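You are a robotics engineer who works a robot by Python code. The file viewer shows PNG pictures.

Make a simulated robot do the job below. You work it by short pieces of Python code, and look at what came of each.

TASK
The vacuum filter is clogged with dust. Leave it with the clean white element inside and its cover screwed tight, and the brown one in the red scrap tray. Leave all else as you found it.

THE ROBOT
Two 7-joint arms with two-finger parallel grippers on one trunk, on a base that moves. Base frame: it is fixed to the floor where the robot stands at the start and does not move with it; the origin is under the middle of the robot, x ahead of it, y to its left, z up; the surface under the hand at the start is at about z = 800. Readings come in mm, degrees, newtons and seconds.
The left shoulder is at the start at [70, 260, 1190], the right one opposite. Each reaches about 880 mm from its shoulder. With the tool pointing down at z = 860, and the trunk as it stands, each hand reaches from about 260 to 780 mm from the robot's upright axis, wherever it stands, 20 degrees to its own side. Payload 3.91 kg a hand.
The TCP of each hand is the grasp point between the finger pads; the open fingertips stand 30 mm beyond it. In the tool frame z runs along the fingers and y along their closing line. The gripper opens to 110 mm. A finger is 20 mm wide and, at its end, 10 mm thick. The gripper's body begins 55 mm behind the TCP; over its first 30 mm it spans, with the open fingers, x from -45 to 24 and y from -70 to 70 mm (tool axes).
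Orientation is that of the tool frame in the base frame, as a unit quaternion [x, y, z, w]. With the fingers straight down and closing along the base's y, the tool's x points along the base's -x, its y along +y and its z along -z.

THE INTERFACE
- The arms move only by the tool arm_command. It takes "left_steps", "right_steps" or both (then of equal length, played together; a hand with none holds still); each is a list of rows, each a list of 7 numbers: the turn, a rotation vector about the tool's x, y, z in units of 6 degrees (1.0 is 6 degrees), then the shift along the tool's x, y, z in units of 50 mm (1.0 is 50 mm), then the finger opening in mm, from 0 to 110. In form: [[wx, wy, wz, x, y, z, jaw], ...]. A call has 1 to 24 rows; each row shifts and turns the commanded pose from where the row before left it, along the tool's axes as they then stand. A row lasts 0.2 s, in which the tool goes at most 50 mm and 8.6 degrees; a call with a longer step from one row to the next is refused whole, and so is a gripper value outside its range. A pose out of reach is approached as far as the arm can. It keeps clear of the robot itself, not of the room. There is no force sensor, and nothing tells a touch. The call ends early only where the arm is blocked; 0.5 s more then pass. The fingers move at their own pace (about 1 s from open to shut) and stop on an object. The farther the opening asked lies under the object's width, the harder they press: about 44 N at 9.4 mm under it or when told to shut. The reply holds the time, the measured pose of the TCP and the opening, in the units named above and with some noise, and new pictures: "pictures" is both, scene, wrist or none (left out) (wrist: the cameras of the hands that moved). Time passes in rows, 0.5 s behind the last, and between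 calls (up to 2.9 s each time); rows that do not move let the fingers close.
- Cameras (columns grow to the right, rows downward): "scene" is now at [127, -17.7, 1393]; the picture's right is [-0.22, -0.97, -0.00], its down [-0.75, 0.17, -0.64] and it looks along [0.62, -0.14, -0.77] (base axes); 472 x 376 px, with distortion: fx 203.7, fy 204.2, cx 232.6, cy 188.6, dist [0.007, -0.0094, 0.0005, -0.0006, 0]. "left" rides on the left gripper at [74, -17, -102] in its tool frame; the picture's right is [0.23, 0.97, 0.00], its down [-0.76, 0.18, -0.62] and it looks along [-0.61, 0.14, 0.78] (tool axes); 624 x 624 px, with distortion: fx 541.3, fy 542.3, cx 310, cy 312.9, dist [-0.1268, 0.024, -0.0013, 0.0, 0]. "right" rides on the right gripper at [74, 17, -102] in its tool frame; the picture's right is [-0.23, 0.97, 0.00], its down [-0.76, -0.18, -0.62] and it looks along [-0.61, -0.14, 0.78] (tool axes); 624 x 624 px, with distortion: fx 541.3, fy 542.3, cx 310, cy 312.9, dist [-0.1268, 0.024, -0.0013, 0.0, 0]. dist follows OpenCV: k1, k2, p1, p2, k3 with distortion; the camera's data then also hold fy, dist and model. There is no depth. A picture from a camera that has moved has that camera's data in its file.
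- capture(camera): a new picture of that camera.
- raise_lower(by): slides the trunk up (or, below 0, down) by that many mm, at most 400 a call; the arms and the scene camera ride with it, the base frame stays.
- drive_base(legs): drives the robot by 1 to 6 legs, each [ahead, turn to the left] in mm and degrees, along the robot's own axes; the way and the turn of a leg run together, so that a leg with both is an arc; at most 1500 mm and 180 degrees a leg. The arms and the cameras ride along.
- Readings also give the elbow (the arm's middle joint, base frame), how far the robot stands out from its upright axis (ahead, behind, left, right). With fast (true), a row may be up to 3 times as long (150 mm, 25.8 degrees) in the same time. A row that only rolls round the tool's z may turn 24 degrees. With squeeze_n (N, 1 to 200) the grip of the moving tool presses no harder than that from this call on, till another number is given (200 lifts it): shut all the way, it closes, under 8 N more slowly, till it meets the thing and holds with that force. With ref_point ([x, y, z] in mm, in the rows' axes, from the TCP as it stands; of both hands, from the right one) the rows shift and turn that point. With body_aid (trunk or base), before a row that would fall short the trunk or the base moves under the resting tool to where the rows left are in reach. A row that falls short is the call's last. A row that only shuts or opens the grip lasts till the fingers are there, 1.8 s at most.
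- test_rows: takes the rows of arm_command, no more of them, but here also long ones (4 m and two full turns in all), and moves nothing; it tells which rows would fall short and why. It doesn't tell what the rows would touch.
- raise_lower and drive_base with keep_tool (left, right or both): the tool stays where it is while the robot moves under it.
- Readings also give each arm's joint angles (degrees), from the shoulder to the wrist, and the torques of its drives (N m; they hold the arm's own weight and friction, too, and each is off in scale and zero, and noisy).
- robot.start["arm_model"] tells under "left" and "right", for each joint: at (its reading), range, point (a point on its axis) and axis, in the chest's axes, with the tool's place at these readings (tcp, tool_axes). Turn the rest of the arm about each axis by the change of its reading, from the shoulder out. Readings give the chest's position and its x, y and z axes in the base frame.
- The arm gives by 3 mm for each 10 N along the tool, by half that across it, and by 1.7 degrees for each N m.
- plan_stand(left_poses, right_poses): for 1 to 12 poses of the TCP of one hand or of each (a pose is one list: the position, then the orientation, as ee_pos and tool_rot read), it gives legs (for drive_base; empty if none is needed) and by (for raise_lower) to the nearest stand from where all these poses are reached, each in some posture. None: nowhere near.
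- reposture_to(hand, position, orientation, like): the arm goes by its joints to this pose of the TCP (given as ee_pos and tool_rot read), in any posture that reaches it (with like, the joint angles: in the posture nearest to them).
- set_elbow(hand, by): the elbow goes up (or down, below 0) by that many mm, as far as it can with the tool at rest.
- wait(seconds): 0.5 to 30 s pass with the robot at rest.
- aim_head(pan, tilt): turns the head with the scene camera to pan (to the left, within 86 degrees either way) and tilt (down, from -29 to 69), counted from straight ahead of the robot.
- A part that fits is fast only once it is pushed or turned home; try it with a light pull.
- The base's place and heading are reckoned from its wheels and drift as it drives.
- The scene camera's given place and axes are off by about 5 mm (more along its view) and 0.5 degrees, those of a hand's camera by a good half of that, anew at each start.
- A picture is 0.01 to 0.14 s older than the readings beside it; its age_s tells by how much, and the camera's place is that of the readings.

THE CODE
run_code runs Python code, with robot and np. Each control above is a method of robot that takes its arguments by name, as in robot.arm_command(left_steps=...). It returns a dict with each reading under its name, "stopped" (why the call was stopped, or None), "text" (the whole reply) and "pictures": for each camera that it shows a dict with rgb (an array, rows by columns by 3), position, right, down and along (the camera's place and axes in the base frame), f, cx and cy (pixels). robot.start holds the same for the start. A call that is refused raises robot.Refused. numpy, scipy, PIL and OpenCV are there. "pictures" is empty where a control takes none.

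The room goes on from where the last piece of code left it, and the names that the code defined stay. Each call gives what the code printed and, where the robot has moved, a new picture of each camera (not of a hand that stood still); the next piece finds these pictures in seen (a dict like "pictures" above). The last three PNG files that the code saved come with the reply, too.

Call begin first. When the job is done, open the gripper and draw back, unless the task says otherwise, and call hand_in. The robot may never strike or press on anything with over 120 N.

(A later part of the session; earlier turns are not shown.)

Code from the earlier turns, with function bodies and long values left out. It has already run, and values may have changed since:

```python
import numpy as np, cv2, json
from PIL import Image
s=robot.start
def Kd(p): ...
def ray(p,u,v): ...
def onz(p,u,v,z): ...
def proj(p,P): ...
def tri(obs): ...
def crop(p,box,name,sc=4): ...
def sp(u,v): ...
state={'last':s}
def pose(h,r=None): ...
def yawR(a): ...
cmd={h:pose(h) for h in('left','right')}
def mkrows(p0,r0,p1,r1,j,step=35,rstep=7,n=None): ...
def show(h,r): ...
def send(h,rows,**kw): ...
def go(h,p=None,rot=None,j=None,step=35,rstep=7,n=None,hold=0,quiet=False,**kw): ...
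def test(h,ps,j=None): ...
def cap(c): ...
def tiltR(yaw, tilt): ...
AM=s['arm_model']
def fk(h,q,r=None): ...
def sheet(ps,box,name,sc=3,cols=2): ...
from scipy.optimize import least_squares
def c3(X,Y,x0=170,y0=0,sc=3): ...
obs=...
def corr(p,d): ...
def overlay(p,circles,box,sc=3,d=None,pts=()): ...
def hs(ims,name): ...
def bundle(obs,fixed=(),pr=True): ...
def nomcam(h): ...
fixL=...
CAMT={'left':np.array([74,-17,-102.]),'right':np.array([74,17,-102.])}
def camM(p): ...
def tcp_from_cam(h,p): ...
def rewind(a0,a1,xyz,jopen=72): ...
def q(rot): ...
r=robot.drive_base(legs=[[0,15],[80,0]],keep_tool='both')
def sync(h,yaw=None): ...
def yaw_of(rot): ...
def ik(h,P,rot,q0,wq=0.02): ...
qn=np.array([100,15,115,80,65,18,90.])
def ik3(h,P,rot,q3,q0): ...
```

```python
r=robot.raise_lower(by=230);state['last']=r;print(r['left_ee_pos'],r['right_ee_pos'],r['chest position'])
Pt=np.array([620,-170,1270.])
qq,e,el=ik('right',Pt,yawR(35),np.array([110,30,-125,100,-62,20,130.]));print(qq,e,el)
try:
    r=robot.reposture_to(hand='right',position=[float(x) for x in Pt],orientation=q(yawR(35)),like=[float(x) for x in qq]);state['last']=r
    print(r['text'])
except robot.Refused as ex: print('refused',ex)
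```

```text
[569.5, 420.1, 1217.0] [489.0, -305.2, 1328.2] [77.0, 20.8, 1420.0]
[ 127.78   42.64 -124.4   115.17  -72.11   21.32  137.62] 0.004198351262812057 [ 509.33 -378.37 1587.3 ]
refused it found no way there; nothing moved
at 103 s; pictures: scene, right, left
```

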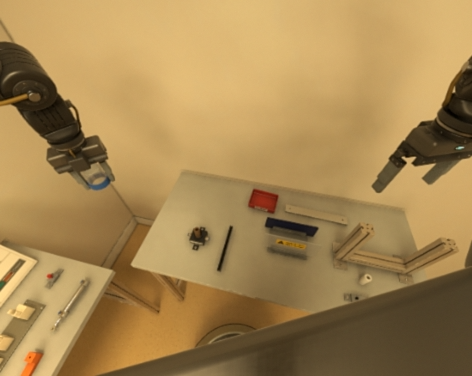

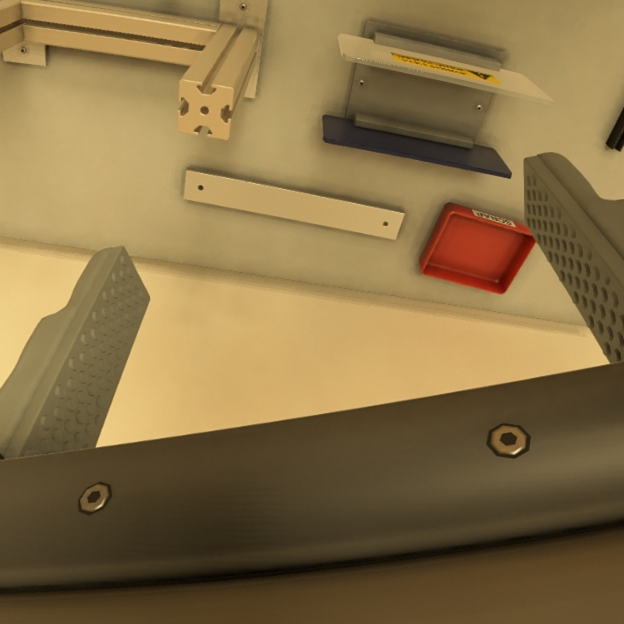

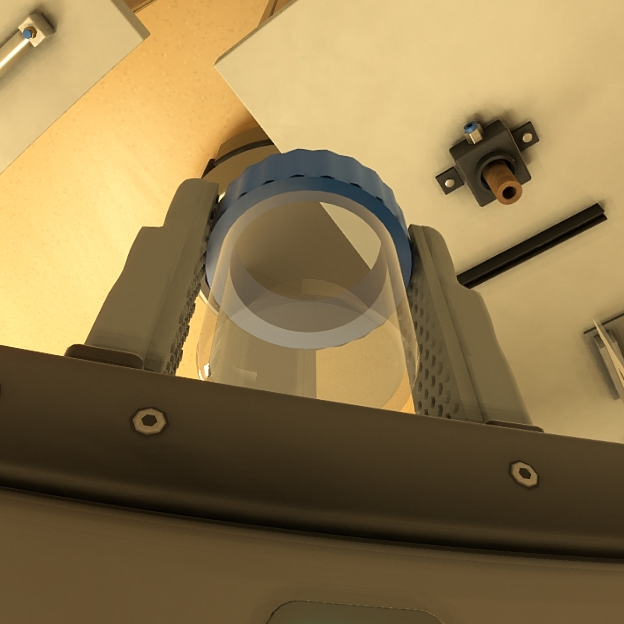

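```python
r=robot.aim_head(pan=-65,tilt=25);state['last']=r;crop(r['pictures']['scene'],(0,0,472,376),'a.png',2)
r=robot.aim_head(pan=-12.8,tilt=50.6);state['last']=r
q0=np.array(r['right_joint angles']);print(q0,r['right_ee_pos'])
sh=fk('right',q0)[2][1];print('shoulder',sh)
def walld(P): return (np.array([1008,358])-P[:2])@np.array([0.982,-0.189])
def wristik(W,q3,q5,q6,seed):
    def f(x):
        qq=np.array([x[0],x[1],q3,x[2],q5,q6,140.]);return fk('right',qq)[2][4]-W
    o=least_squares(f,seed,bounds=([-66,-20,5],[168,145,142]));x=o.x
    return np.array([x[0],x[1],q3,x[2],q5,q6,140.]),np.linalg.norm(o.fun)
W=sh+np.array([400*np.cos(np.radians(-35)),400*np.sin(np.radians(-35)),30])
path=[q0];seed=q0[[0,1,3]]
for q3,q5,q6 in((110,25,20),(85,20,10),(60,10,0),(30,0,0),(0,0,0),(-30,0,0),(-60,-15,0),(-85,-35,10),(-110,-55,15)):
    qq,e=wristik(W,q3,q5,q6,seed);seed=qq[[0,1,3]];path.append(qq)
    P,o,pts=fk('right',qq);print(qq.round(0),round(e,1),'tcp',P.round(0),'z',o.apply([0,0,1]),'elbow',pts[3].round(0),'wall',walld(P).round(0))
```

```text
[152.9  -8.  123.5 138.6  30.5  28.1 145.6] [488.7, -305.2, 1328.7]
shoulder [ 211.46 -212.36 1420.09]
[116.  14. 110. 115.  25.  20. 140.] 0.0 tcp [ 475. -557. 1221.] z [-0.33 -0.38 -0.86] elbow [ 559. -242. 1570.] wall 350.0
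[ 92.  11.  85. 115.  20.  10. 140.] 0.0 tcp [ 425. -670. 1373.] z [-0.47 -0.83 -0.29] elbow [ 591. -214. 1434.] wall 378.0
[ 67.  18.  60. 115.  10.   0. 140.] 0.0 tcp [ 460. -654. 1592.] z [-0.3  -0.79  0.53] elbow [ 567. -266. 1298.] wall 347.0
[ 38.  44.  30. 115.   0.   0. 140.] 0.0 tcp [ 603. -435. 1710.] z [0.24 0.02 0.97] elbow [ 459. -429. 1230.] wall 247.0
[ 17.  82.   0. 115.   0.   0. 140.] 0.0 tcp [ 731. -276. 1536.] z [0.72 0.62 0.32] elbow [ 352. -562. 1376.] wall 152.0
[ 38.  89. -30. 115.   0.   0. 140.] 0.0 tcp [ 740. -269. 1487.] z [0.75 0.65 0.14] elbow [ 345. -568. 1417.] wall 144.0
[ 67.  89. -60. 115. -15.   0. 140.] 0.0 tcp [ 742. -272. 1411.] z [ 0.76  0.63 -0.15] elbow [ 344. -568. 1422.] wall 142.0
[ 92.  89. -85. 115. -35.  10. 140.] 0.0 tcp [ 699. -272. 1321.] z [ 0.56  0.67 -0.48] elbow [ 344. -568. 1424.] wall 185.0
[ 116.   89. -110.  115.  -55.   15.  140.] 0.0 tcp [ 644. -302. 1250.] z [ 0.34  0.57 -0.75] elbow [ 344. -568. 1426.] wall 233.0
at 106 s; pictures: scene, a.png
```

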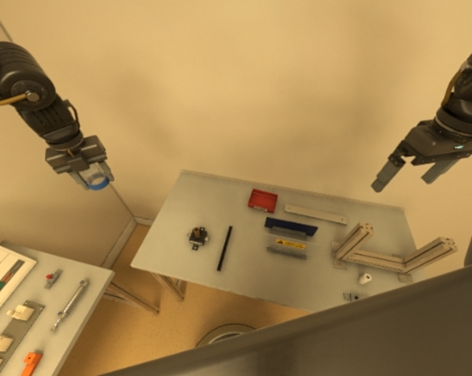

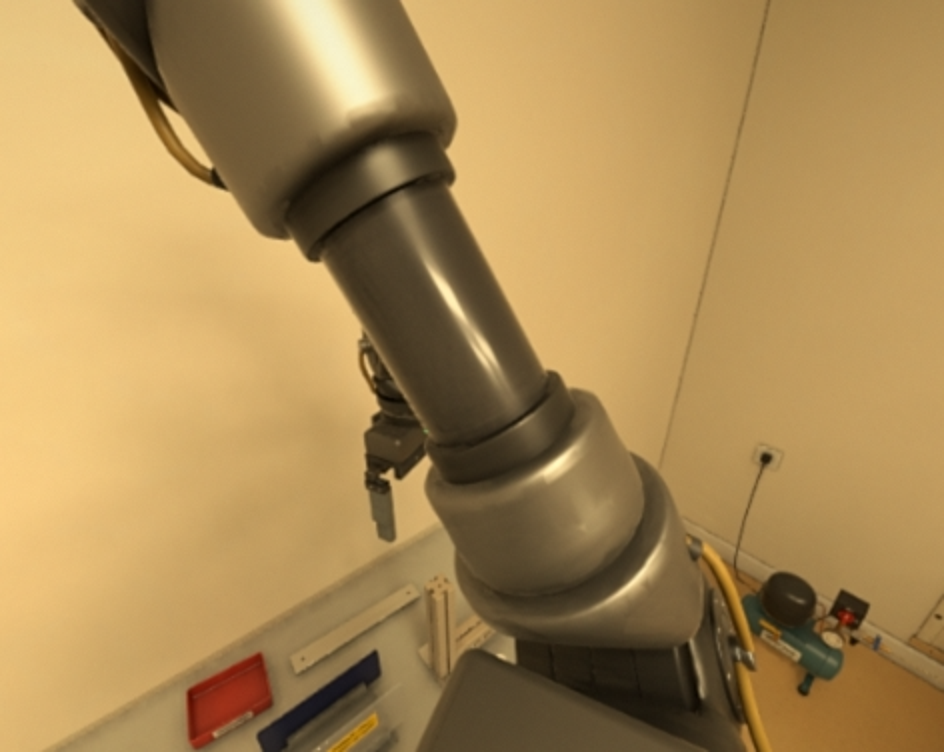

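```python
path=[q0,np.array([135,5,118,125,28,24,140.]),np.array([112,17,105,115,22,18,140.]),np.array([90,20,85,115,15,10,140.]),np.array([65,28,58,115,10,0,140.]),np.array([45,48,28,115,0,0,140.]),np.array([40,75,0,115,0,0,140.]),np.array([50,92,-30,115,-5,0,140.]),np.array([70,95,-60,115,-20,0,140.]),np.array([92,92,-85,115,-45,5,140.]),np.array([115,80,-112,115,-70,10,140.])]
for a,b in zip(path[:-1],path[1:]):
    w=[];z=[];ez=[]
    for t in np.linspace(0,1,8):
        P,o,pts=fk('right',a+(b-a)*t);w.append(walld(P));z.append(P[2]);ez.append(pts[3][2])
    print(b,'tcp',P.round(0),o.apply([0,0,1]),'minwall',round(min(w)),'minz',round(min(z)),'elbow',pts[3].round(0),round(min(ez)))
```

```text
[135.   5. 118. 125.  28.  24. 140.] tcp [ 515. -424. 1261.] [-0.13 -0.14 -0.98] minwall 337 minz 1261 elbow [ 493. -199. 1675.] 1675
[112.  17. 105. 115.  22.  18. 140.] tcp [ 425. -604. 1237.] [-0.43 -0.47 -0.77] minwall 337 minz 1233 elbow [ 567. -261. 1545.] 1545
[ 90.  20.  85. 115.  15.  10. 140.] tcp [ 340. -702. 1393.] [-0.63 -0.76 -0.19] minwall 391 minz 1237 elbow [ 586. -276. 1423.] 1423
[ 65.  28.  58. 115.  10.   0. 140.] tcp [ 398. -663. 1636.] [-0.39 -0.68  0.62] minwall 406 minz 1393 elbow [ 552. -329. 1299.] 1299
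[ 45.  48.  28. 115.   0.   0. 140.] tcp [ 560. -431. 1760.] [0.13 0.07 0.99] minwall 291 minz 1636 elbow [ 471. -444. 1268.] 1268
[ 40.  75.   0. 115.   0.   0. 140.] tcp [ 659. -288. 1701.] [0.5  0.56 0.67] minwall 220 minz 1701 elbow [ 390. -543. 1365.] 1268
[ 50.  92. -30. 115.  -5.   0. 140.] tcp [ 717. -289. 1572.] [0.75 0.62 0.22] minwall 163 minz 1572 elbow [ 328. -573. 1439.] 1365
[ 70.  95. -60. 115. -20.   0. 140.] tcp [ 730. -324. 1420.] [ 0.81  0.55 -0.2 ] minwall 143 minz 1420 elbow [ 309. -579. 1437.] 1437
[ 92.  92. -85. 115. -45.   5. 140.] tcp [ 686. -322. 1284.] [ 0.58  0.52 -0.63] minwall 144 minz 1284 elbow [ 327. -574. 1423.] 1423
[ 115.   80. -112.  115.  -70.   10.  140.] tcp [ 621. -311. 1205.] [ 0.16  0.32 -0.93] minwall 187 minz 1205 elbow [ 394. -544. 1449.] 1423
at 106 s; pictures: none, as the robot has not moved
```

```python
sync('right');sync('left')
r=go('right',None,None,j=40,hold=1)
path[7][1]=98;path[8][1]=103;path[9][1]=98;path[7][3]=path[8][3]=120
for qq in path[1:]:
    P,o,_=fk('right',qq)
    try:
        r=robot.reposture_to(hand='right',position=[float(x) for x in P],orientation=q(o),like=[float(x) for x in qq]);state['last']=r
        print(r['t'],r['right_joint angles'],r['right_ee_pos'],r['stopped'],round(walld(P)))
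        if r['stopped'] or abs(r['right_joint angles'][2]-qq[2])>25: break
    except robot.Refused as ex: print('refused',qq,ex);break
```

```text
right t 107.5 pos [ 488.9 -304.8 1328.3] err [ 0.2  0.4 -0.4] rot err [0. 0. 0.] jaw 40.0 stop None
   q [152.7, -8.0, 123.6, 138.6, 30.6, 28.1, 145.7] tau [12.11, -2.95, -3.41, -5.53, -0.17, -0.16, 0.09]
109.0 [135.9, 5.4, 119.1, 125.1, 26.5, 24.0, 139.7] [514.5, -422.7, 1261.7] None 337
110.5 [111.4, 16.8, 104.3, 115.2, 23.0, 17.8, 139.9] [425.0, -604.7, 1239.6] None 392
112.1 [91.9, 19.9, 85.1, 115.2, 13.2, 10.0, 138.8] [339.5, -701.6, 1394.7] None 456
114.1 [103.3, 17.6, 90.5, 113.7, -47.5, -3.6, 126.0] [397.2, -664.5, 1629.8] None 406
at 114 s; pictures: scene, right
```

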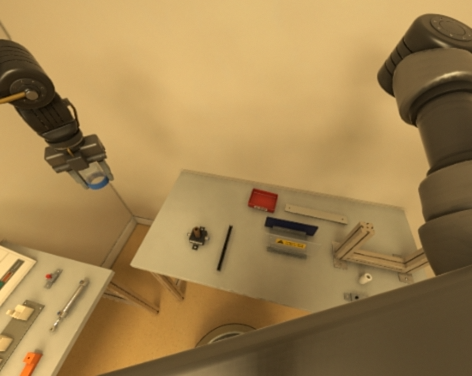

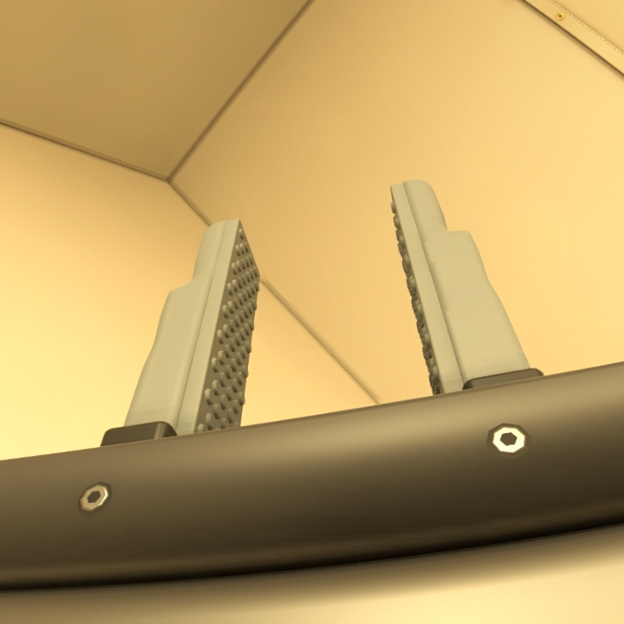

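```python
def chk(a,b):
    w=[];z=[];ez=[]
    for t in np.linspace(0,1,12):
        P,o,pts=fk('right',a+(b-a)*t);w.append(walld(P));z.append(P[2]);ez.append(pts[3][2])
    return round(min(w)),round(min(z)),round(min(ez))
def rep(qq):
    P,o,_=fk('right',qq)
    print('chk',chk(np.array(state['last']['right_joint angles']),qq))
    try:
        r=robot.reposture_to(hand='right',position=[float(x) for x in P],orientation=q(o),like=[float(x) for x in qq]);state['last']=r
        print(r['t'],qq,r['right_joint angles'],r['right_ee_pos'],r['stopped'],round(walld(P)));return r
    except robot.Refused as ex: print('refused',qq,ex)
r=rep(path[5])
r=rep(path[6])
```

```text
chk (292, 1630, 1264)
refused [ 45.  48.  28. 115.   0.   0. 140.] it found no way there; nothing moved
chk (221, 1630, 1342)
refused [ 40.  75.   0. 115.   0.   0. 140.] it found no way there; nothing moved
at 114 s; pictures: scene
```

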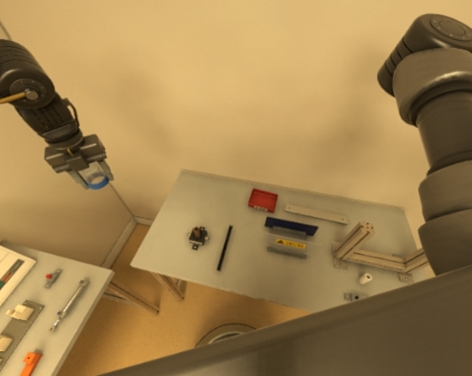

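```python
print(state['last']['text'])
r=robot.set_elbow(hand='right',by=-250);state['last']=r;print(r['text'])
```

```text
t: 114.1
left_ee_pos: [566.9, 420.2, 1218.1]
left_tool_rot: [0.965, 0.262, 0.001, 0.001]
left_grip_width: 53.3
left_joint angles: [112.4, 27.5, -118.7, 89.1, -72.2, 20.0, -15.0]
left_joint torques: [25.29, -2.99, 6.9, -2.44, 0.09, 0.07, -0.21]
left_elbow: [356.0, 519.2, 1537.0]
right_ee_pos: [397.2, -664.5, 1629.8]
right_tool_rot: [0.055, -0.433, 0.716, 0.545]
right_grip_width: 40.0
right_joint angles: [103.3, 17.6, 90.5, 113.7, -47.5, -3.6, 126.0]
right_joint torques: [14.98, -3.09, -9.27, -3.25, -1.86, -0.26, 0.1]
right_elbow: [576.4, -267.6, 1499.2]
trunk travel left (down, up): [-925.0, 15.0]
robot x, y, heading: [74.6, 20.0, 15.1]
stands out: [672.0, 284.0, 492.0, 774.0]
chest position: [75.6, 20.0, 1416.5]
chest axes: [[0.9659, 0.259, -0.0002], [-0.259, 0.9659, 0.0002], [0.0003, -0.0002, 1.0]]
head pan, tilt: [-12.8, 50.6]
t: 116.2
left_ee_pos: [566.9, 420.4, 1218.2]
left_tool_rot: [0.965, 0.262, 0.001, 0.001]
left_grip_width: 53.3
left_joint angles: [112.6, 27.5, -118.6, 89.0, -72.3, 20.1, -15.1]
left_joint torques: [24.42, -3.35, 6.81, -2.37, 0.26, -0.04, -0.15]
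left_elbow: [353.8, 520.5, 1538.0]
right_ee_pos: [397.3, -664.3, 1629.7]
right_tool_rot: [0.054, -0.433, 0.716, 0.544]
right_grip_width: 40.0
right_joint angles: [51.8, 36.4, 48.1, 114.4, 31.1, -1.4, 145.8]
right_joint torques: [12.64, 9.49, -4.47, 0.39, -1.85, -0.14, -0.03]
right_elbow: [510.5, -386.1, 1249.7]
trunk travel left (down, up): [-925.0, 15.0]
robot x, y, heading: [74.6, 20.0, 15.1]
stands out: [672.0, 284.0, 492.0, 774.0]
chest position: [77.5, 19.9, 1415.2]
chest axes: [[0.9659, 0.2591, -0.0003], [-0.2591, 0.9659, 0.0], [0.0003, 0.0, 1.0]]
head pan, tilt: [-12.8, 50.6]
at 116 s; pictures: scene
```

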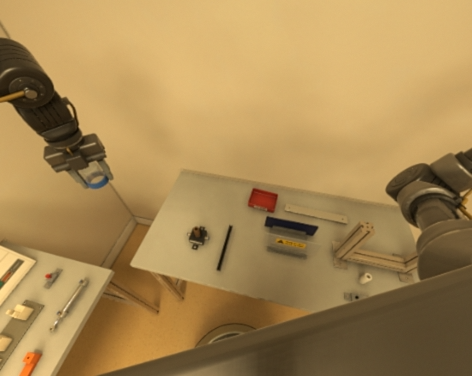

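```python
for k in range(5,11):
    r=rep(path[k])
    if r is None or r['stopped'] or abs(r['right_joint angles'][2]-path[k][2])>25: break
```

```text
chk (290, 1630, 1252)
117.6 [ 45.  48.  28. 115.   0.   0. 140.] [45.6, 47.4, 28.3, 114.9, -0.9, -0.1, 139.5] [561.2, -432.3, 1755.3] None 290
chk (220, 1696, 1263)
120.0 [ 40.  75.   0. 115.   0.   0. 140.] [2.9, 98.4, 10.2, 114.4, 33.9, -2.1, 148.6] [659.9, -289.3, 1695.6] None 220
chk (198, 1575, 1462)
121.7 [ 50.  98. -30. 120.  -5.   0. 140.] [29.5, 108.0, -22.3, 120.2, 11.0, -0.2, 143.2] [683.6, -283.1, 1574.0] None 198
chk (176, 1424, 1452)
123.7 [ 70. 103. -60. 120. -20.   0. 140.] [69.7, 103.3, -60.2, 120.4, -19.5, -0.2, 139.9] [691.0, -352.7, 1423.4] None 176
chk (176, 1281, 1421)
125.1 [ 92.  98. -85. 115. -45.   5. 140.] [76.6, 98.6, -70.2, 115.4, -43.4, 6.0, 141.5] [671.0, -372.4, 1279.9] None 192
chk (194, 1192, 1410)
127.5 [ 115.   80. -112.  115.  -70.   10.  140.] [105.0, 80.6, -101.9, 115.0, -71.2, 8.6, 139.3] [620.9, -311.4, 1192.3] None 254
at 127 s; pictures: scene, right
```

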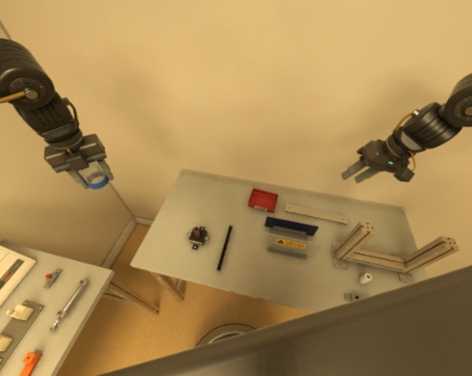

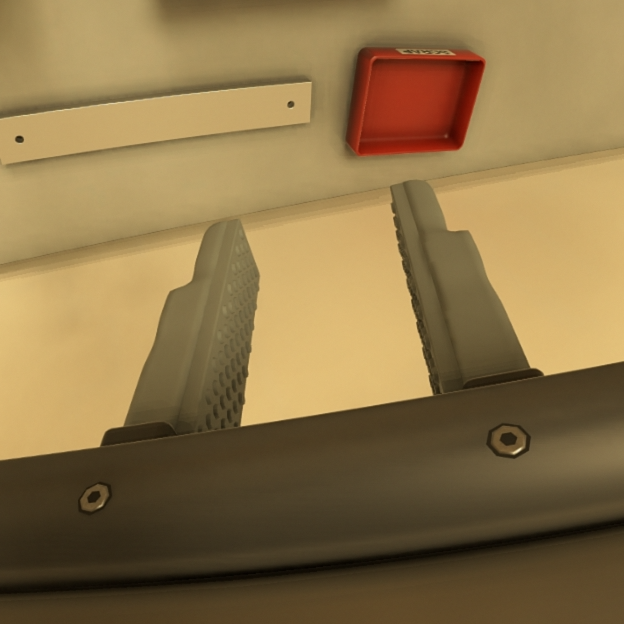

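```python
RV={'t0':seen['right']}
sync('right');print(yaw_of(cmd['right'][1]))
def ok(h,ps):
    return 'every row is in reach' in test(h,ps)['text']
if ok('right',[([640,-90,1260],yawR(35))]):
    r=go('right',[640,-90,1260],yawR(35),j=110,hold=1)
    RV['t1']=cap('right')
    r=robot.raise_lower(by=1189-r['chest position'][2]);state['last']=r;print(r['text'])
```

```text
0.27454024833650903
every row is in reach
right t 129.9 pos [ 639.8  -88.4 1260.9] err [-0.2  1.6  0.9] rot err [-0.14  0.07 -0.2 ] jaw 109.8 stop None
   q [121.7, 31.3, -119.3, 106.4, -71.2, 22.4, 142.1] tau [21.43, -2.33, 6.81, -4.5, -0.32, -0.23, 0.08]
t: 133.2
left_ee_pos: [568.0, 421.0, 992.8]
left_tool_rot: [0.965, 0.262, 0.001, 0.001]
left_grip_width: 53.3
left_joint angles: [112.5, 27.6, -118.5, 89.0, -72.4, 20.1, -15.1]
left_joint torques: [24.47, -3.13, 6.59, -1.86, 0.28, -0.14, -0.13]
left_elbow: [354.0, 520.1, 1312.8]
right_ee_pos: [638.5, -90.8, 1033.7]
right_tool_rot: [-0.298, 0.955, -0.001, -0.001]
right_grip_width: 109.8
right_joint angles: [122.0, 31.3, -120.0, 106.5, -70.6, 22.5, 142.2]
right_joint torques: [21.01, -3.13, 6.83, -3.91, -0.18, -0.24, 0.09]
right_elbow: [542.3, -305.5, 1357.6]
trunk travel left (down, up): [-700.0, 240.0]
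robot x, y, heading: [74.6, 20.0, 15.1]
stands out: [672.0, 284.0, 493.0, 511.0]
chest position: [75.7, 20.8, 1189.6]
chest axes: [[0.9659, 0.259, -0.0002], [-0.259, 0.9659, 0.0], [0.0001, 0.0001, 1.0]]
head pan, tilt: [-12.8, 50.6]
at 133 s; pictures: scene, right, left
```

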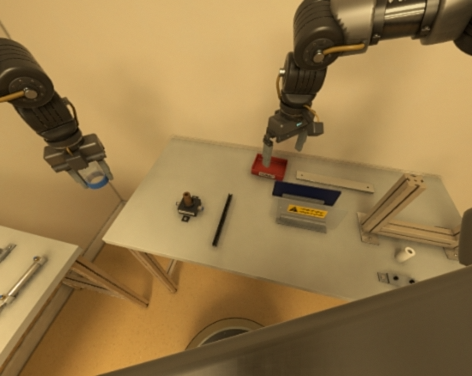

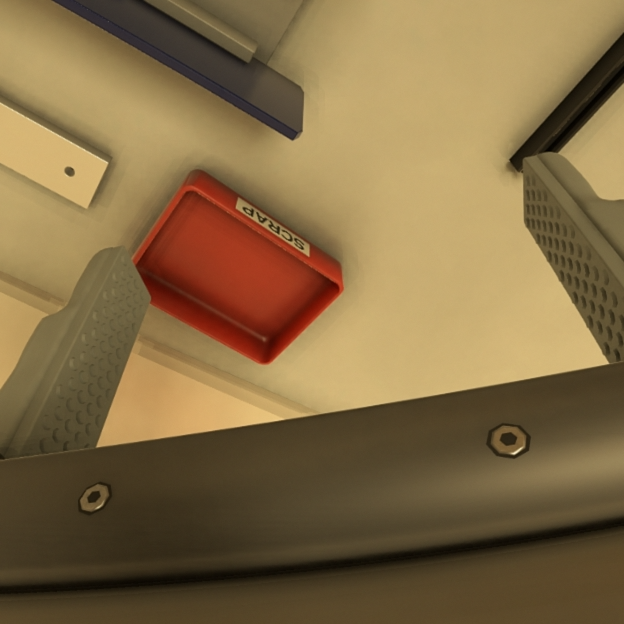

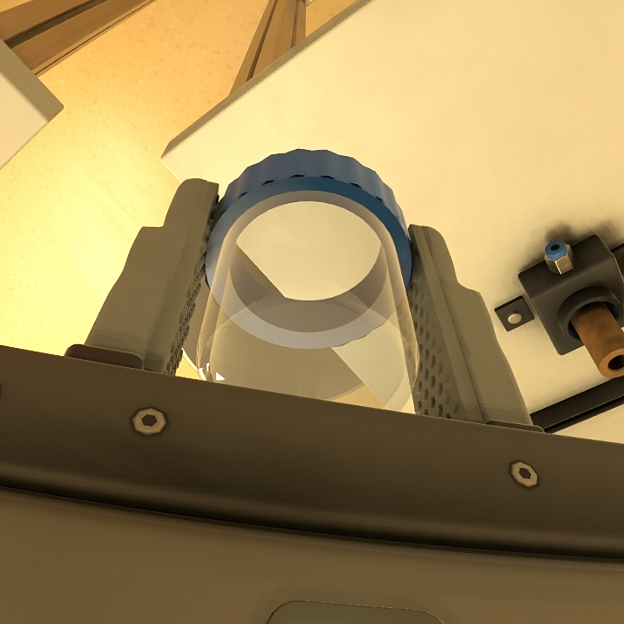

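```python
RV['t2']=seen['right'];sync('right');sync('left')
T0,T2=RV['t0'],RV['t2']
# rim corners
for n,a,b in(('near-right',(370,58),(188,186)),('near-left',(485,60),(342,289)),('far-left',(462,151),(267,364)),('far-right',(357,156),(134,263))):
    print(n,tri([(T0,*a),(T2,*b)]))
print('hole',tri([(T0,290.5,104),(T2,69.5,171.5)]))
Image.fromarray(RV['t1']['rgb']).save('a.png')
for y in(50,70,90):
    print(y);test('right',[([600,60,1000],yawR(y)),([596,195,950],yawR(y)),([596,195,865],yawR(y))])
```

```text
near-right (array([ 734.97, -134.84,  825.29]), [0.78, 0.78])
near-left (array([768.27, -14.88, 831.65]), [0.57, 0.57])
far-left (array([865.51, -37.35, 825.51]), [3.28, 3.28])
far-right (array([ 828.45, -157.41,  810.58]), [10.47, 10.47])
hole (array([ 761.26, -212.88,  809.53]), [1.06, 1.06])
50
every row is in reach
70
every row is in reach
90
every row is in reach
at 133 s; pictures: scene, a.png
```

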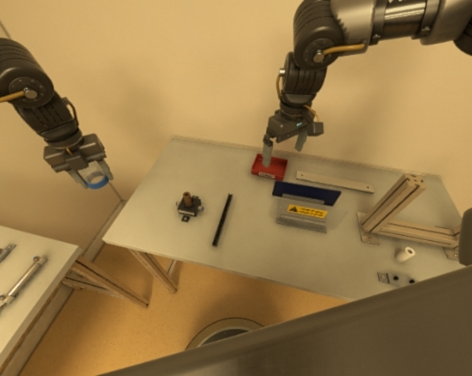

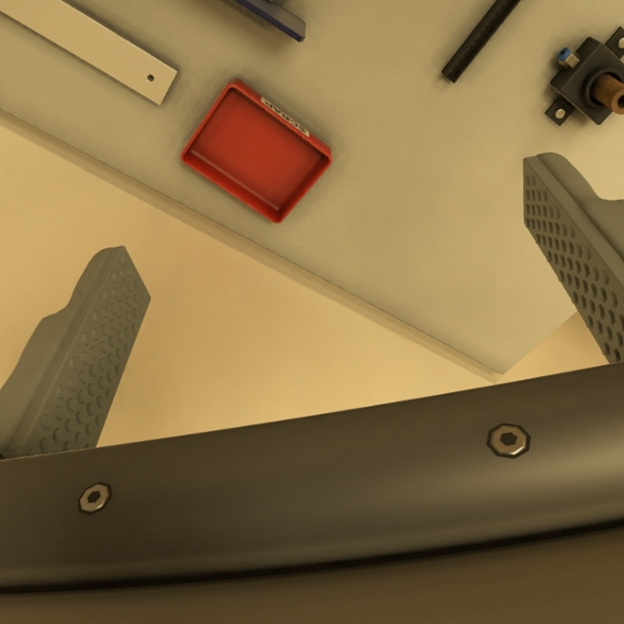

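```python
r=go('right',[600,60,1000],yawR(60),step=30)
RV['f0']=cap('right')
r=go('right',[596,195,990],yawR(60),step=30)
r=go('right',[596,195,925],yawR(60),step=20,hold=2)
RV['f60']=cap('right');print(tcp_from_cam('right',RV['f60'])[0])
for y in(150,240):
    if ok('right',[([596,195,925],yawR(y))]):
        r=go('right',None,yawR(y),rstep=20,hold=2);RV['f%d'%y]=cap('right');print(tcp_from_cam('right',RV['f%d'%y])[0])
sheet([RV[k] for k in('f60','f150')],(170,0,440,270),'a.png',3)
sheet([RV[k] for k in('f240',)],(170,0,440,270),'b.png',3,1)
Image.fromarray(RV['f0']['rgb']).resize((1248,1248),Image.BICUBIC).save('c.png')
```

```text
right t 135.0 pos [ 599.8   60.1 1001.1] err [-0.2  0.1  1.1] rot err [0.26 0.02 0.36] jaw 109.8 stop None
   q [115.3, 11.2, -115.4, 99.8, -65.6, 21.0, 132.3] tau [22.61, 1.13, 7.34, -3.93, -0.09, -0.25, 0.14]
right t 136.5 pos [595.2 195.9 991. ] err [-0.8  0.9  1. ] rot err [0.26 0.02 0.36] jaw 109.8 stop None
   q [111.9, -10.0, -116.3, 73.4, -66.5, 29.0, 129.2] tau [23.39, 4.1, 6.18, -5.18, -0.15, -0.24, 0.12]
right t 138.3 pos [595.8 196.7 926.6] err [-0.2  1.7  1.6] rot err [ 0.41 -0.03  0.26] jaw 109.8 stop None
   q [105.5, -10.5, -119.8, 73.2, -62.1, 23.6, 130.4] tau [24.5, 1.51, 5.94, -4.87, -0.22, -0.14, 0.06]
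[596.95 196.19 927.17]
every row is in reach
right t 140.0 pos [596.2 197.2 925.1] err [0.2 2.2 0.1] rot err [0.36 0.02 0.45] jaw 109.8 stop None
   q [107.6, -11.6, -123.9, 74.2, -57.3, 26.3, 43.0] tau [24.7, 3.09, 5.68, -4.62, -0.21, -0.22, 0.1]
[596.27 197.34 927.16]
every row is in reach
right t 141.4 pos [596.3 197.1 925.1] err [0.3 2.1 0.1] rot err [ 0.31 -0.08  0.51] jaw 109.8 stop None
   q [108.0, -11.7, -124.1, 74.3, -57.0, 26.6, -46.9] tau [23.8, 2.46, 5.48, -5.11, -0.11, -0.05, 0.12]
[596.81 195.71 928.38]
at 141 s; pictures: scene, right, a.png, b.png, c.png
```

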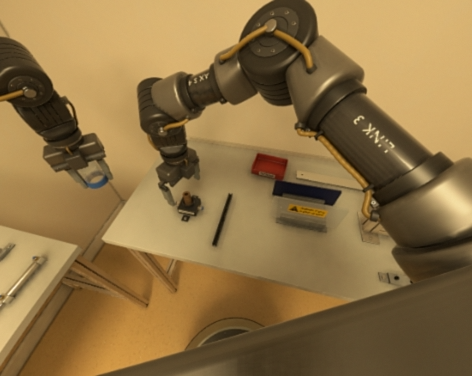

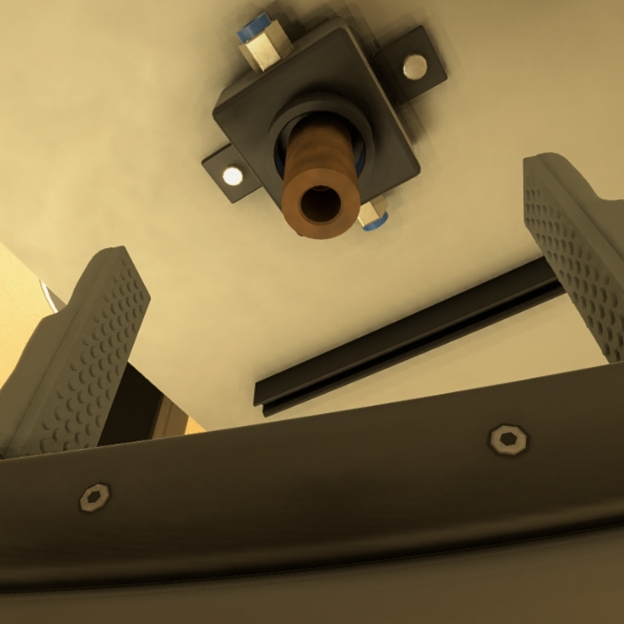

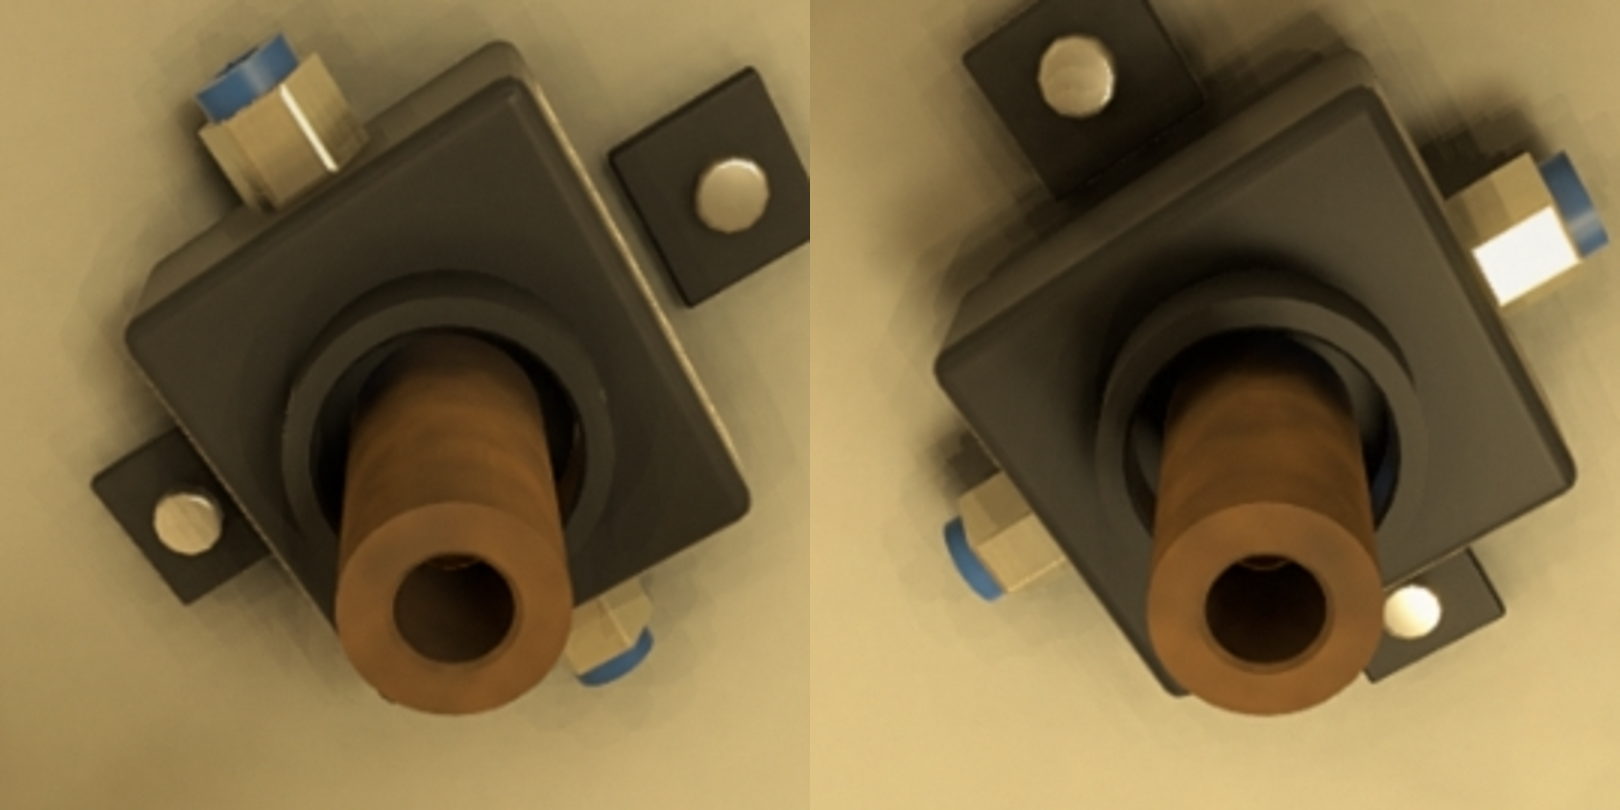

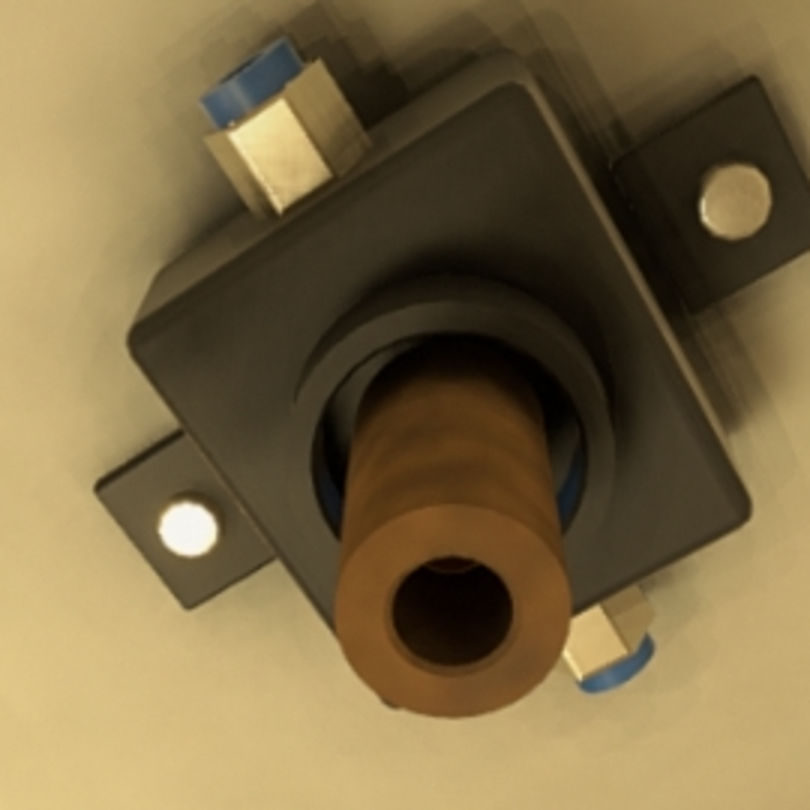

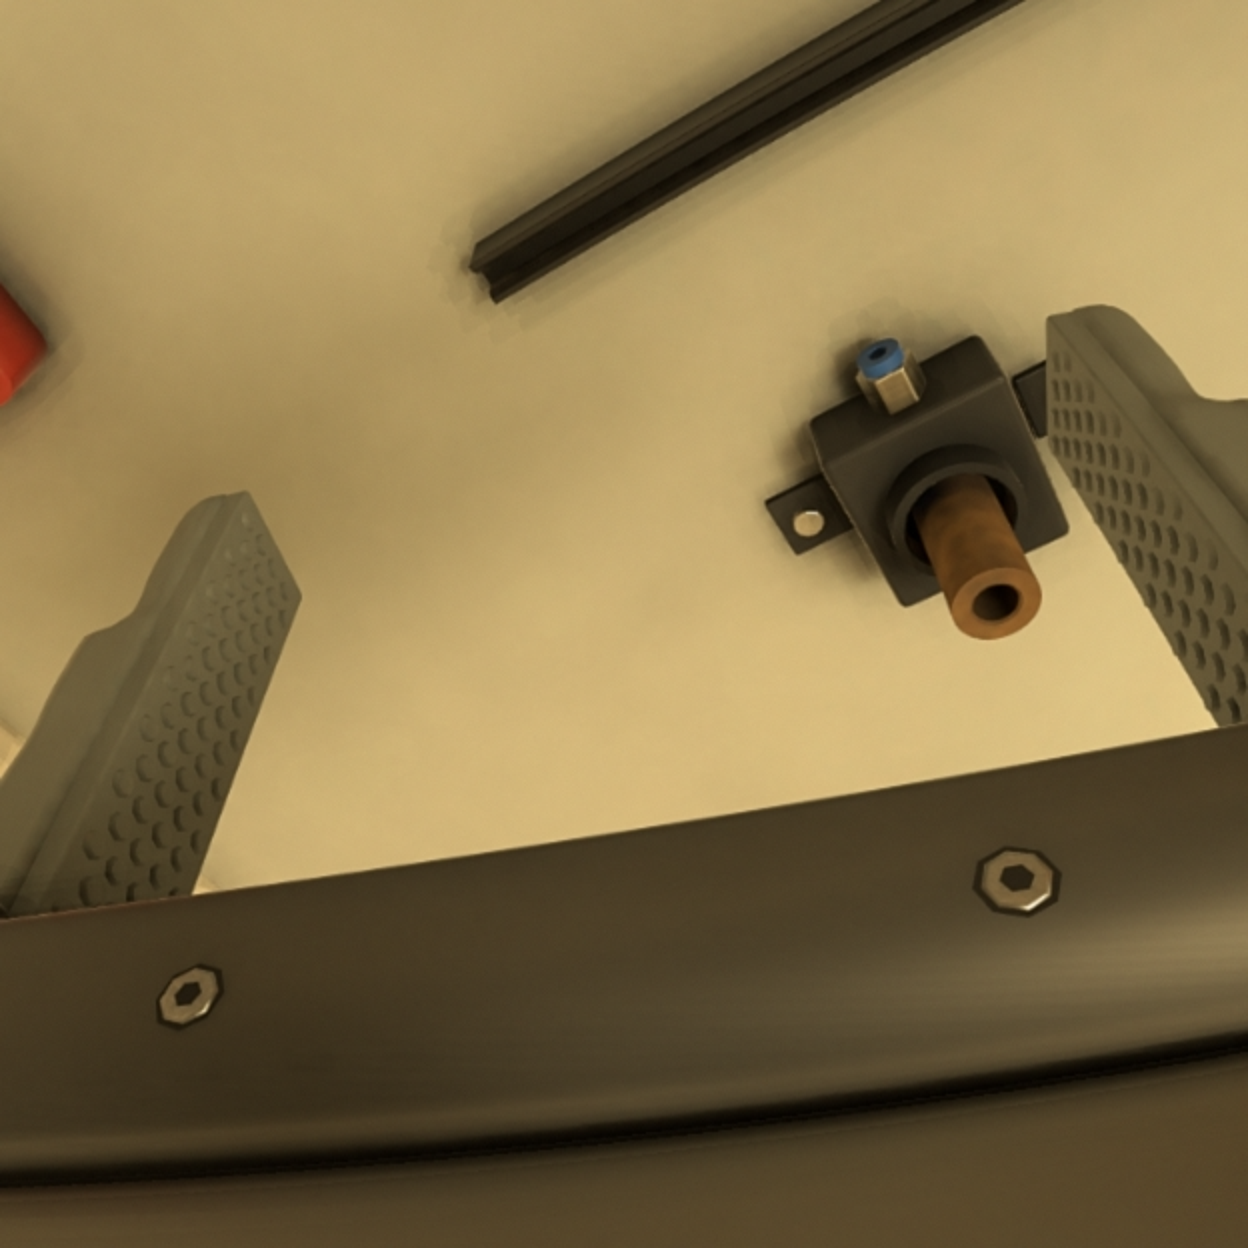

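```python
def c2(X,Y): return (X/2-0.5,Y/2-0.5)
obsR={'hole':[(RV['f60'],*c3(454,608)),(RV['f150'],*c3(1266-810,608)),(RV['f240'],*c3(453,611)),(RV['f0'],*c2(995,602))],
'b1':[(RV['f60'],*c3(732,194)),(RV['f150'],*c3(1412-810,611)),(RV['f240'],*c3(189,527))],
'b2':[(RV['f60'],*c3(188,523)),(RV['f150'],*c3(1077-810,76)),(RV['f240'],*c3(735,201)),(RV['f0'],*c2(808,523))]}
def nomcam2(h):
    p=dict(s['pictures'][h]);tp,tr=pose(h,s);p['position']=CAMT[h].copy()
    for k in('right','down','along'):p[k]=tr.inv().apply(p[k])
    return p
NR=nomcam2('right');NL2=nomcam2('left')
fixR=[(NR,[9.7,-54.9,29.7],123,245),(NR,[-9.7,-54.9,29.7],150,298),(NR,[9.7,54.9,29.7],523,157.5),(NR,[-9.7,54.9,29.7],524,223)]
dR,PR=bundle(obsR,fixR)
fixL=[(NL2,P,u,v) for _,P,u,v in fixL]
dL2,PT2=bundle(obs,fixL)
```

```text
d [-0.25 -0.23  0.33 -2.38 -1.53  2.41] res [-0.08  0.74  1.36 -1.03 -1.01 -0.39  0.06  0.84 -0.06  0.51  0.48 -0.79
 -0.78  0.21 -0.58  0.09  0.37 -1.32 -1.48 -0.03  0.83  1.1   0.42 -0.4
  0.81 -0.13 -0.01  0.74 -0.36  0.45]
sd [0.21 0.15 0.14 0.51 0.57 0.52 0.22 0.23 0.65 0.42 0.35 1.5  0.35 0.3
 1.41]
hole [596.59 196.2  880.95]
b1 [554.39 204.72 811.2 ]
b2 [638.94 187.89 810.14]
d [ 0.34  0.04  0.02  0.14  0.77 -3.33] res [-0.41  0.32  0.67  0.58 -1.2  -0.85  0.92 -0.09 -1.04 -0.24  0.87 -0.69
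  0.05 -0.13  0.88 -0.03  0.53  0.56 -0.57 -0.33  0.71  0.92 -1.1  -0.17
  0.59 -0.23 -0.3  -0.37 -0.49  0.78  0.16 -0.83  1.02 -0.06  0.59 -0.51
  0.55  0.49 -0.37  0.33 -0.35 -0.32 -0.38 -0.04 -0.69  0.67 -1.18 -0.71
  0.45 -0.29  0.14  0.37  0.17 -0.08 -0.36  0.61]
sd [0.18 0.14 0.12 0.52 0.55 0.54 0.19 0.19 0.6  0.33 0.3  1.34 0.3  0.29
 1.32 0.32 0.3  1.16 0.36 0.36 1.5  0.36 0.37 1.54 0.29 0.31 1.16]
hole [596.44 194.68 879.57]
b1 [553.69 203.57 806.98]
b2 [639.63 185.94 805.76]
k1 [564.23 170.48 827.97]
k2 [575.84 229.88 827.73]
k3 [628.94 218.45 824.89]
k4 [617.32 159.63 828.12]
at 141 s; pictures: none, as the robot has not moved
```

```python
for y in(150,60): r=go('right',[596,195,925],yawR(y),j=50,rstep=20,quiet=True)
r=go('right',[596,195,880],yawR(60),step=12,hold=2)
RV['pre']=cap('right');print(tcp_from_cam('right',RV['pre'])[0])
r=go('right',None,None,j=0,hold=3,squeeze_n=25)
RV['gb']=cap('right');print(tcp_from_cam('right',RV['gb'])[0])
sheet([RV['pre'],RV['gb']],(180,100,460,380),'a.png',3)
```

```text
right t 146.0 pos [595.6 195.8 882.6] err [-0.4  0.8  2.6] rot err [ 0.06 -0.1   0.26] jaw 49.4 stop None
   q [97.3, -10.1, -114.5, 68.6, -68.1, 15.7, 124.9] tau [24.49, 1.14, 6.38, -3.52, -0.11, -0.23, -0.03]
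[595.99 194.49 882.05]
right t 148.4 pos [595.8 196.4 882.2] err [-0.2  1.4  2.2] rot err [0.   0.   0.26] jaw 22.7 stop None
   q [97.2, -10.3, -114.5, 68.0, -68.3, 16.0, 124.7] tau [24.72, 1.13, 6.36, -3.85, -0.13, -0.22, 0.04]
[596.73 197.71 882.27]
at 148 s; pictures: scene, right, a.png
```

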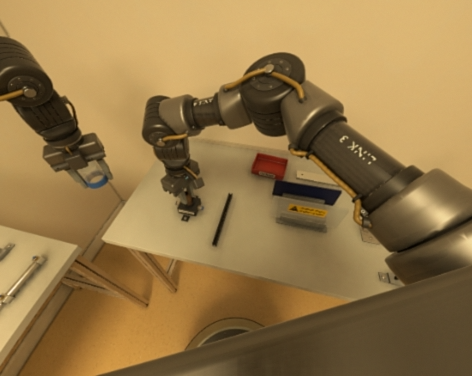

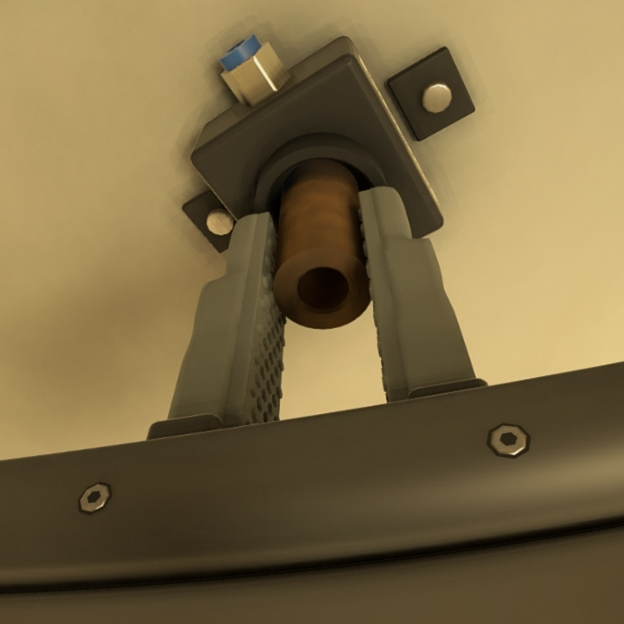

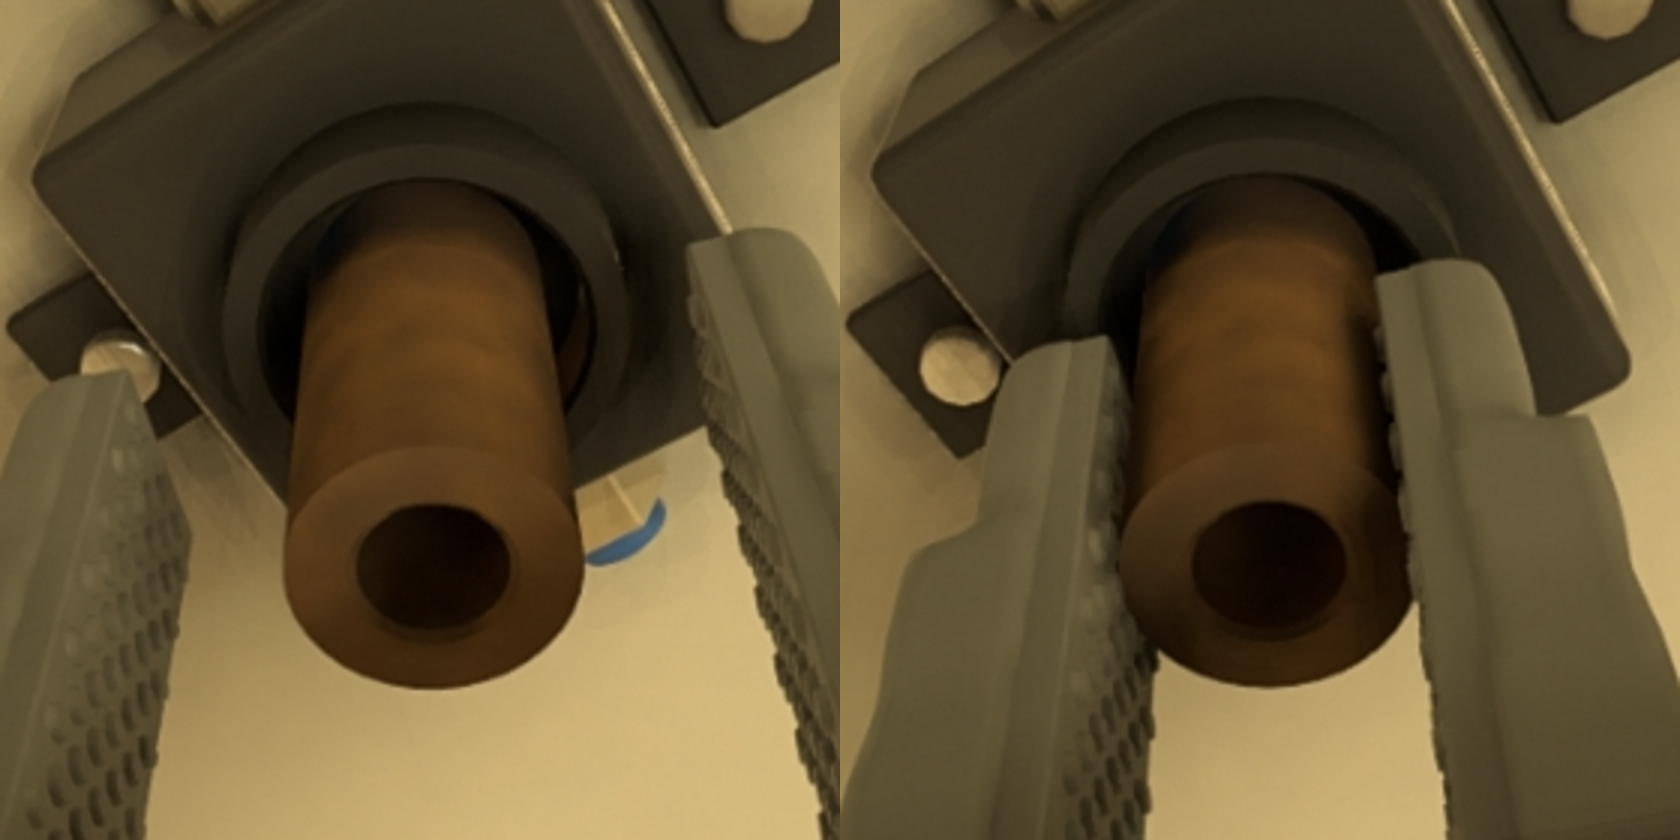

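```python
ks=[]
for z in(885,889,895,905):
    r=go('right',[596,195.3,z],None,step=3,hold=1);RV['p%d'%z]=cap('right');ks.append('p%d'%z)
    if z-r['right_ee_pos'][2]>7: break
sheet([RV[k] for k in ks],(180,60,460,340),'a.png',2)
```

```text
right t 149.2 pos [594.2 196.6 886.3] err [-1.8  1.3  1.3] rot err [0.   0.   0.26] jaw 22.7 stop None
   q [97.6, -10.3, -114.2, 68.2, -68.6, 16.2, 124.8] tau [24.97, 0.75, 6.14, -4.14, -0.27, -0.12, 0.04]
right t 149.9 pos [596.5 196.2 890. ] err [0.5 0.9 1. ] rot err [-0.1  -0.06  0.26] jaw 22.7 stop None
   q [98.0, -10.3, -113.9, 68.4, -68.9, 16.4, 124.8] tau [25.02, 0.63, 6.53, -3.79, -0.1, -0.08, 0.03]
right t 150.6 pos [595.4 197.8 896.8] err [-0.6  2.5  1.8] rot err [-0.1  -0.06  0.26] jaw 22.7 stop None
   q [98.6, -10.2, -113.6, 68.6, -69.4, 16.8, 124.8] tau [25.2, 1.57, 7.09, -3.39, 0.02, -0.21, 0.06]
right t 152.0 pos [596.6 196.5 906.1] err [0.6 1.2 1.1] rot err [-0.1  -0.06  0.26] jaw 22.7 stop None
   q [99.9, -10.2, -114.0, 69.4, -69.0, 18.0, 125.5] tau [25.47, 1.1, 6.75, -4.05, -0.1, -0.1, 0.03]
at 152 s; pictures: scene, right, a.png
```

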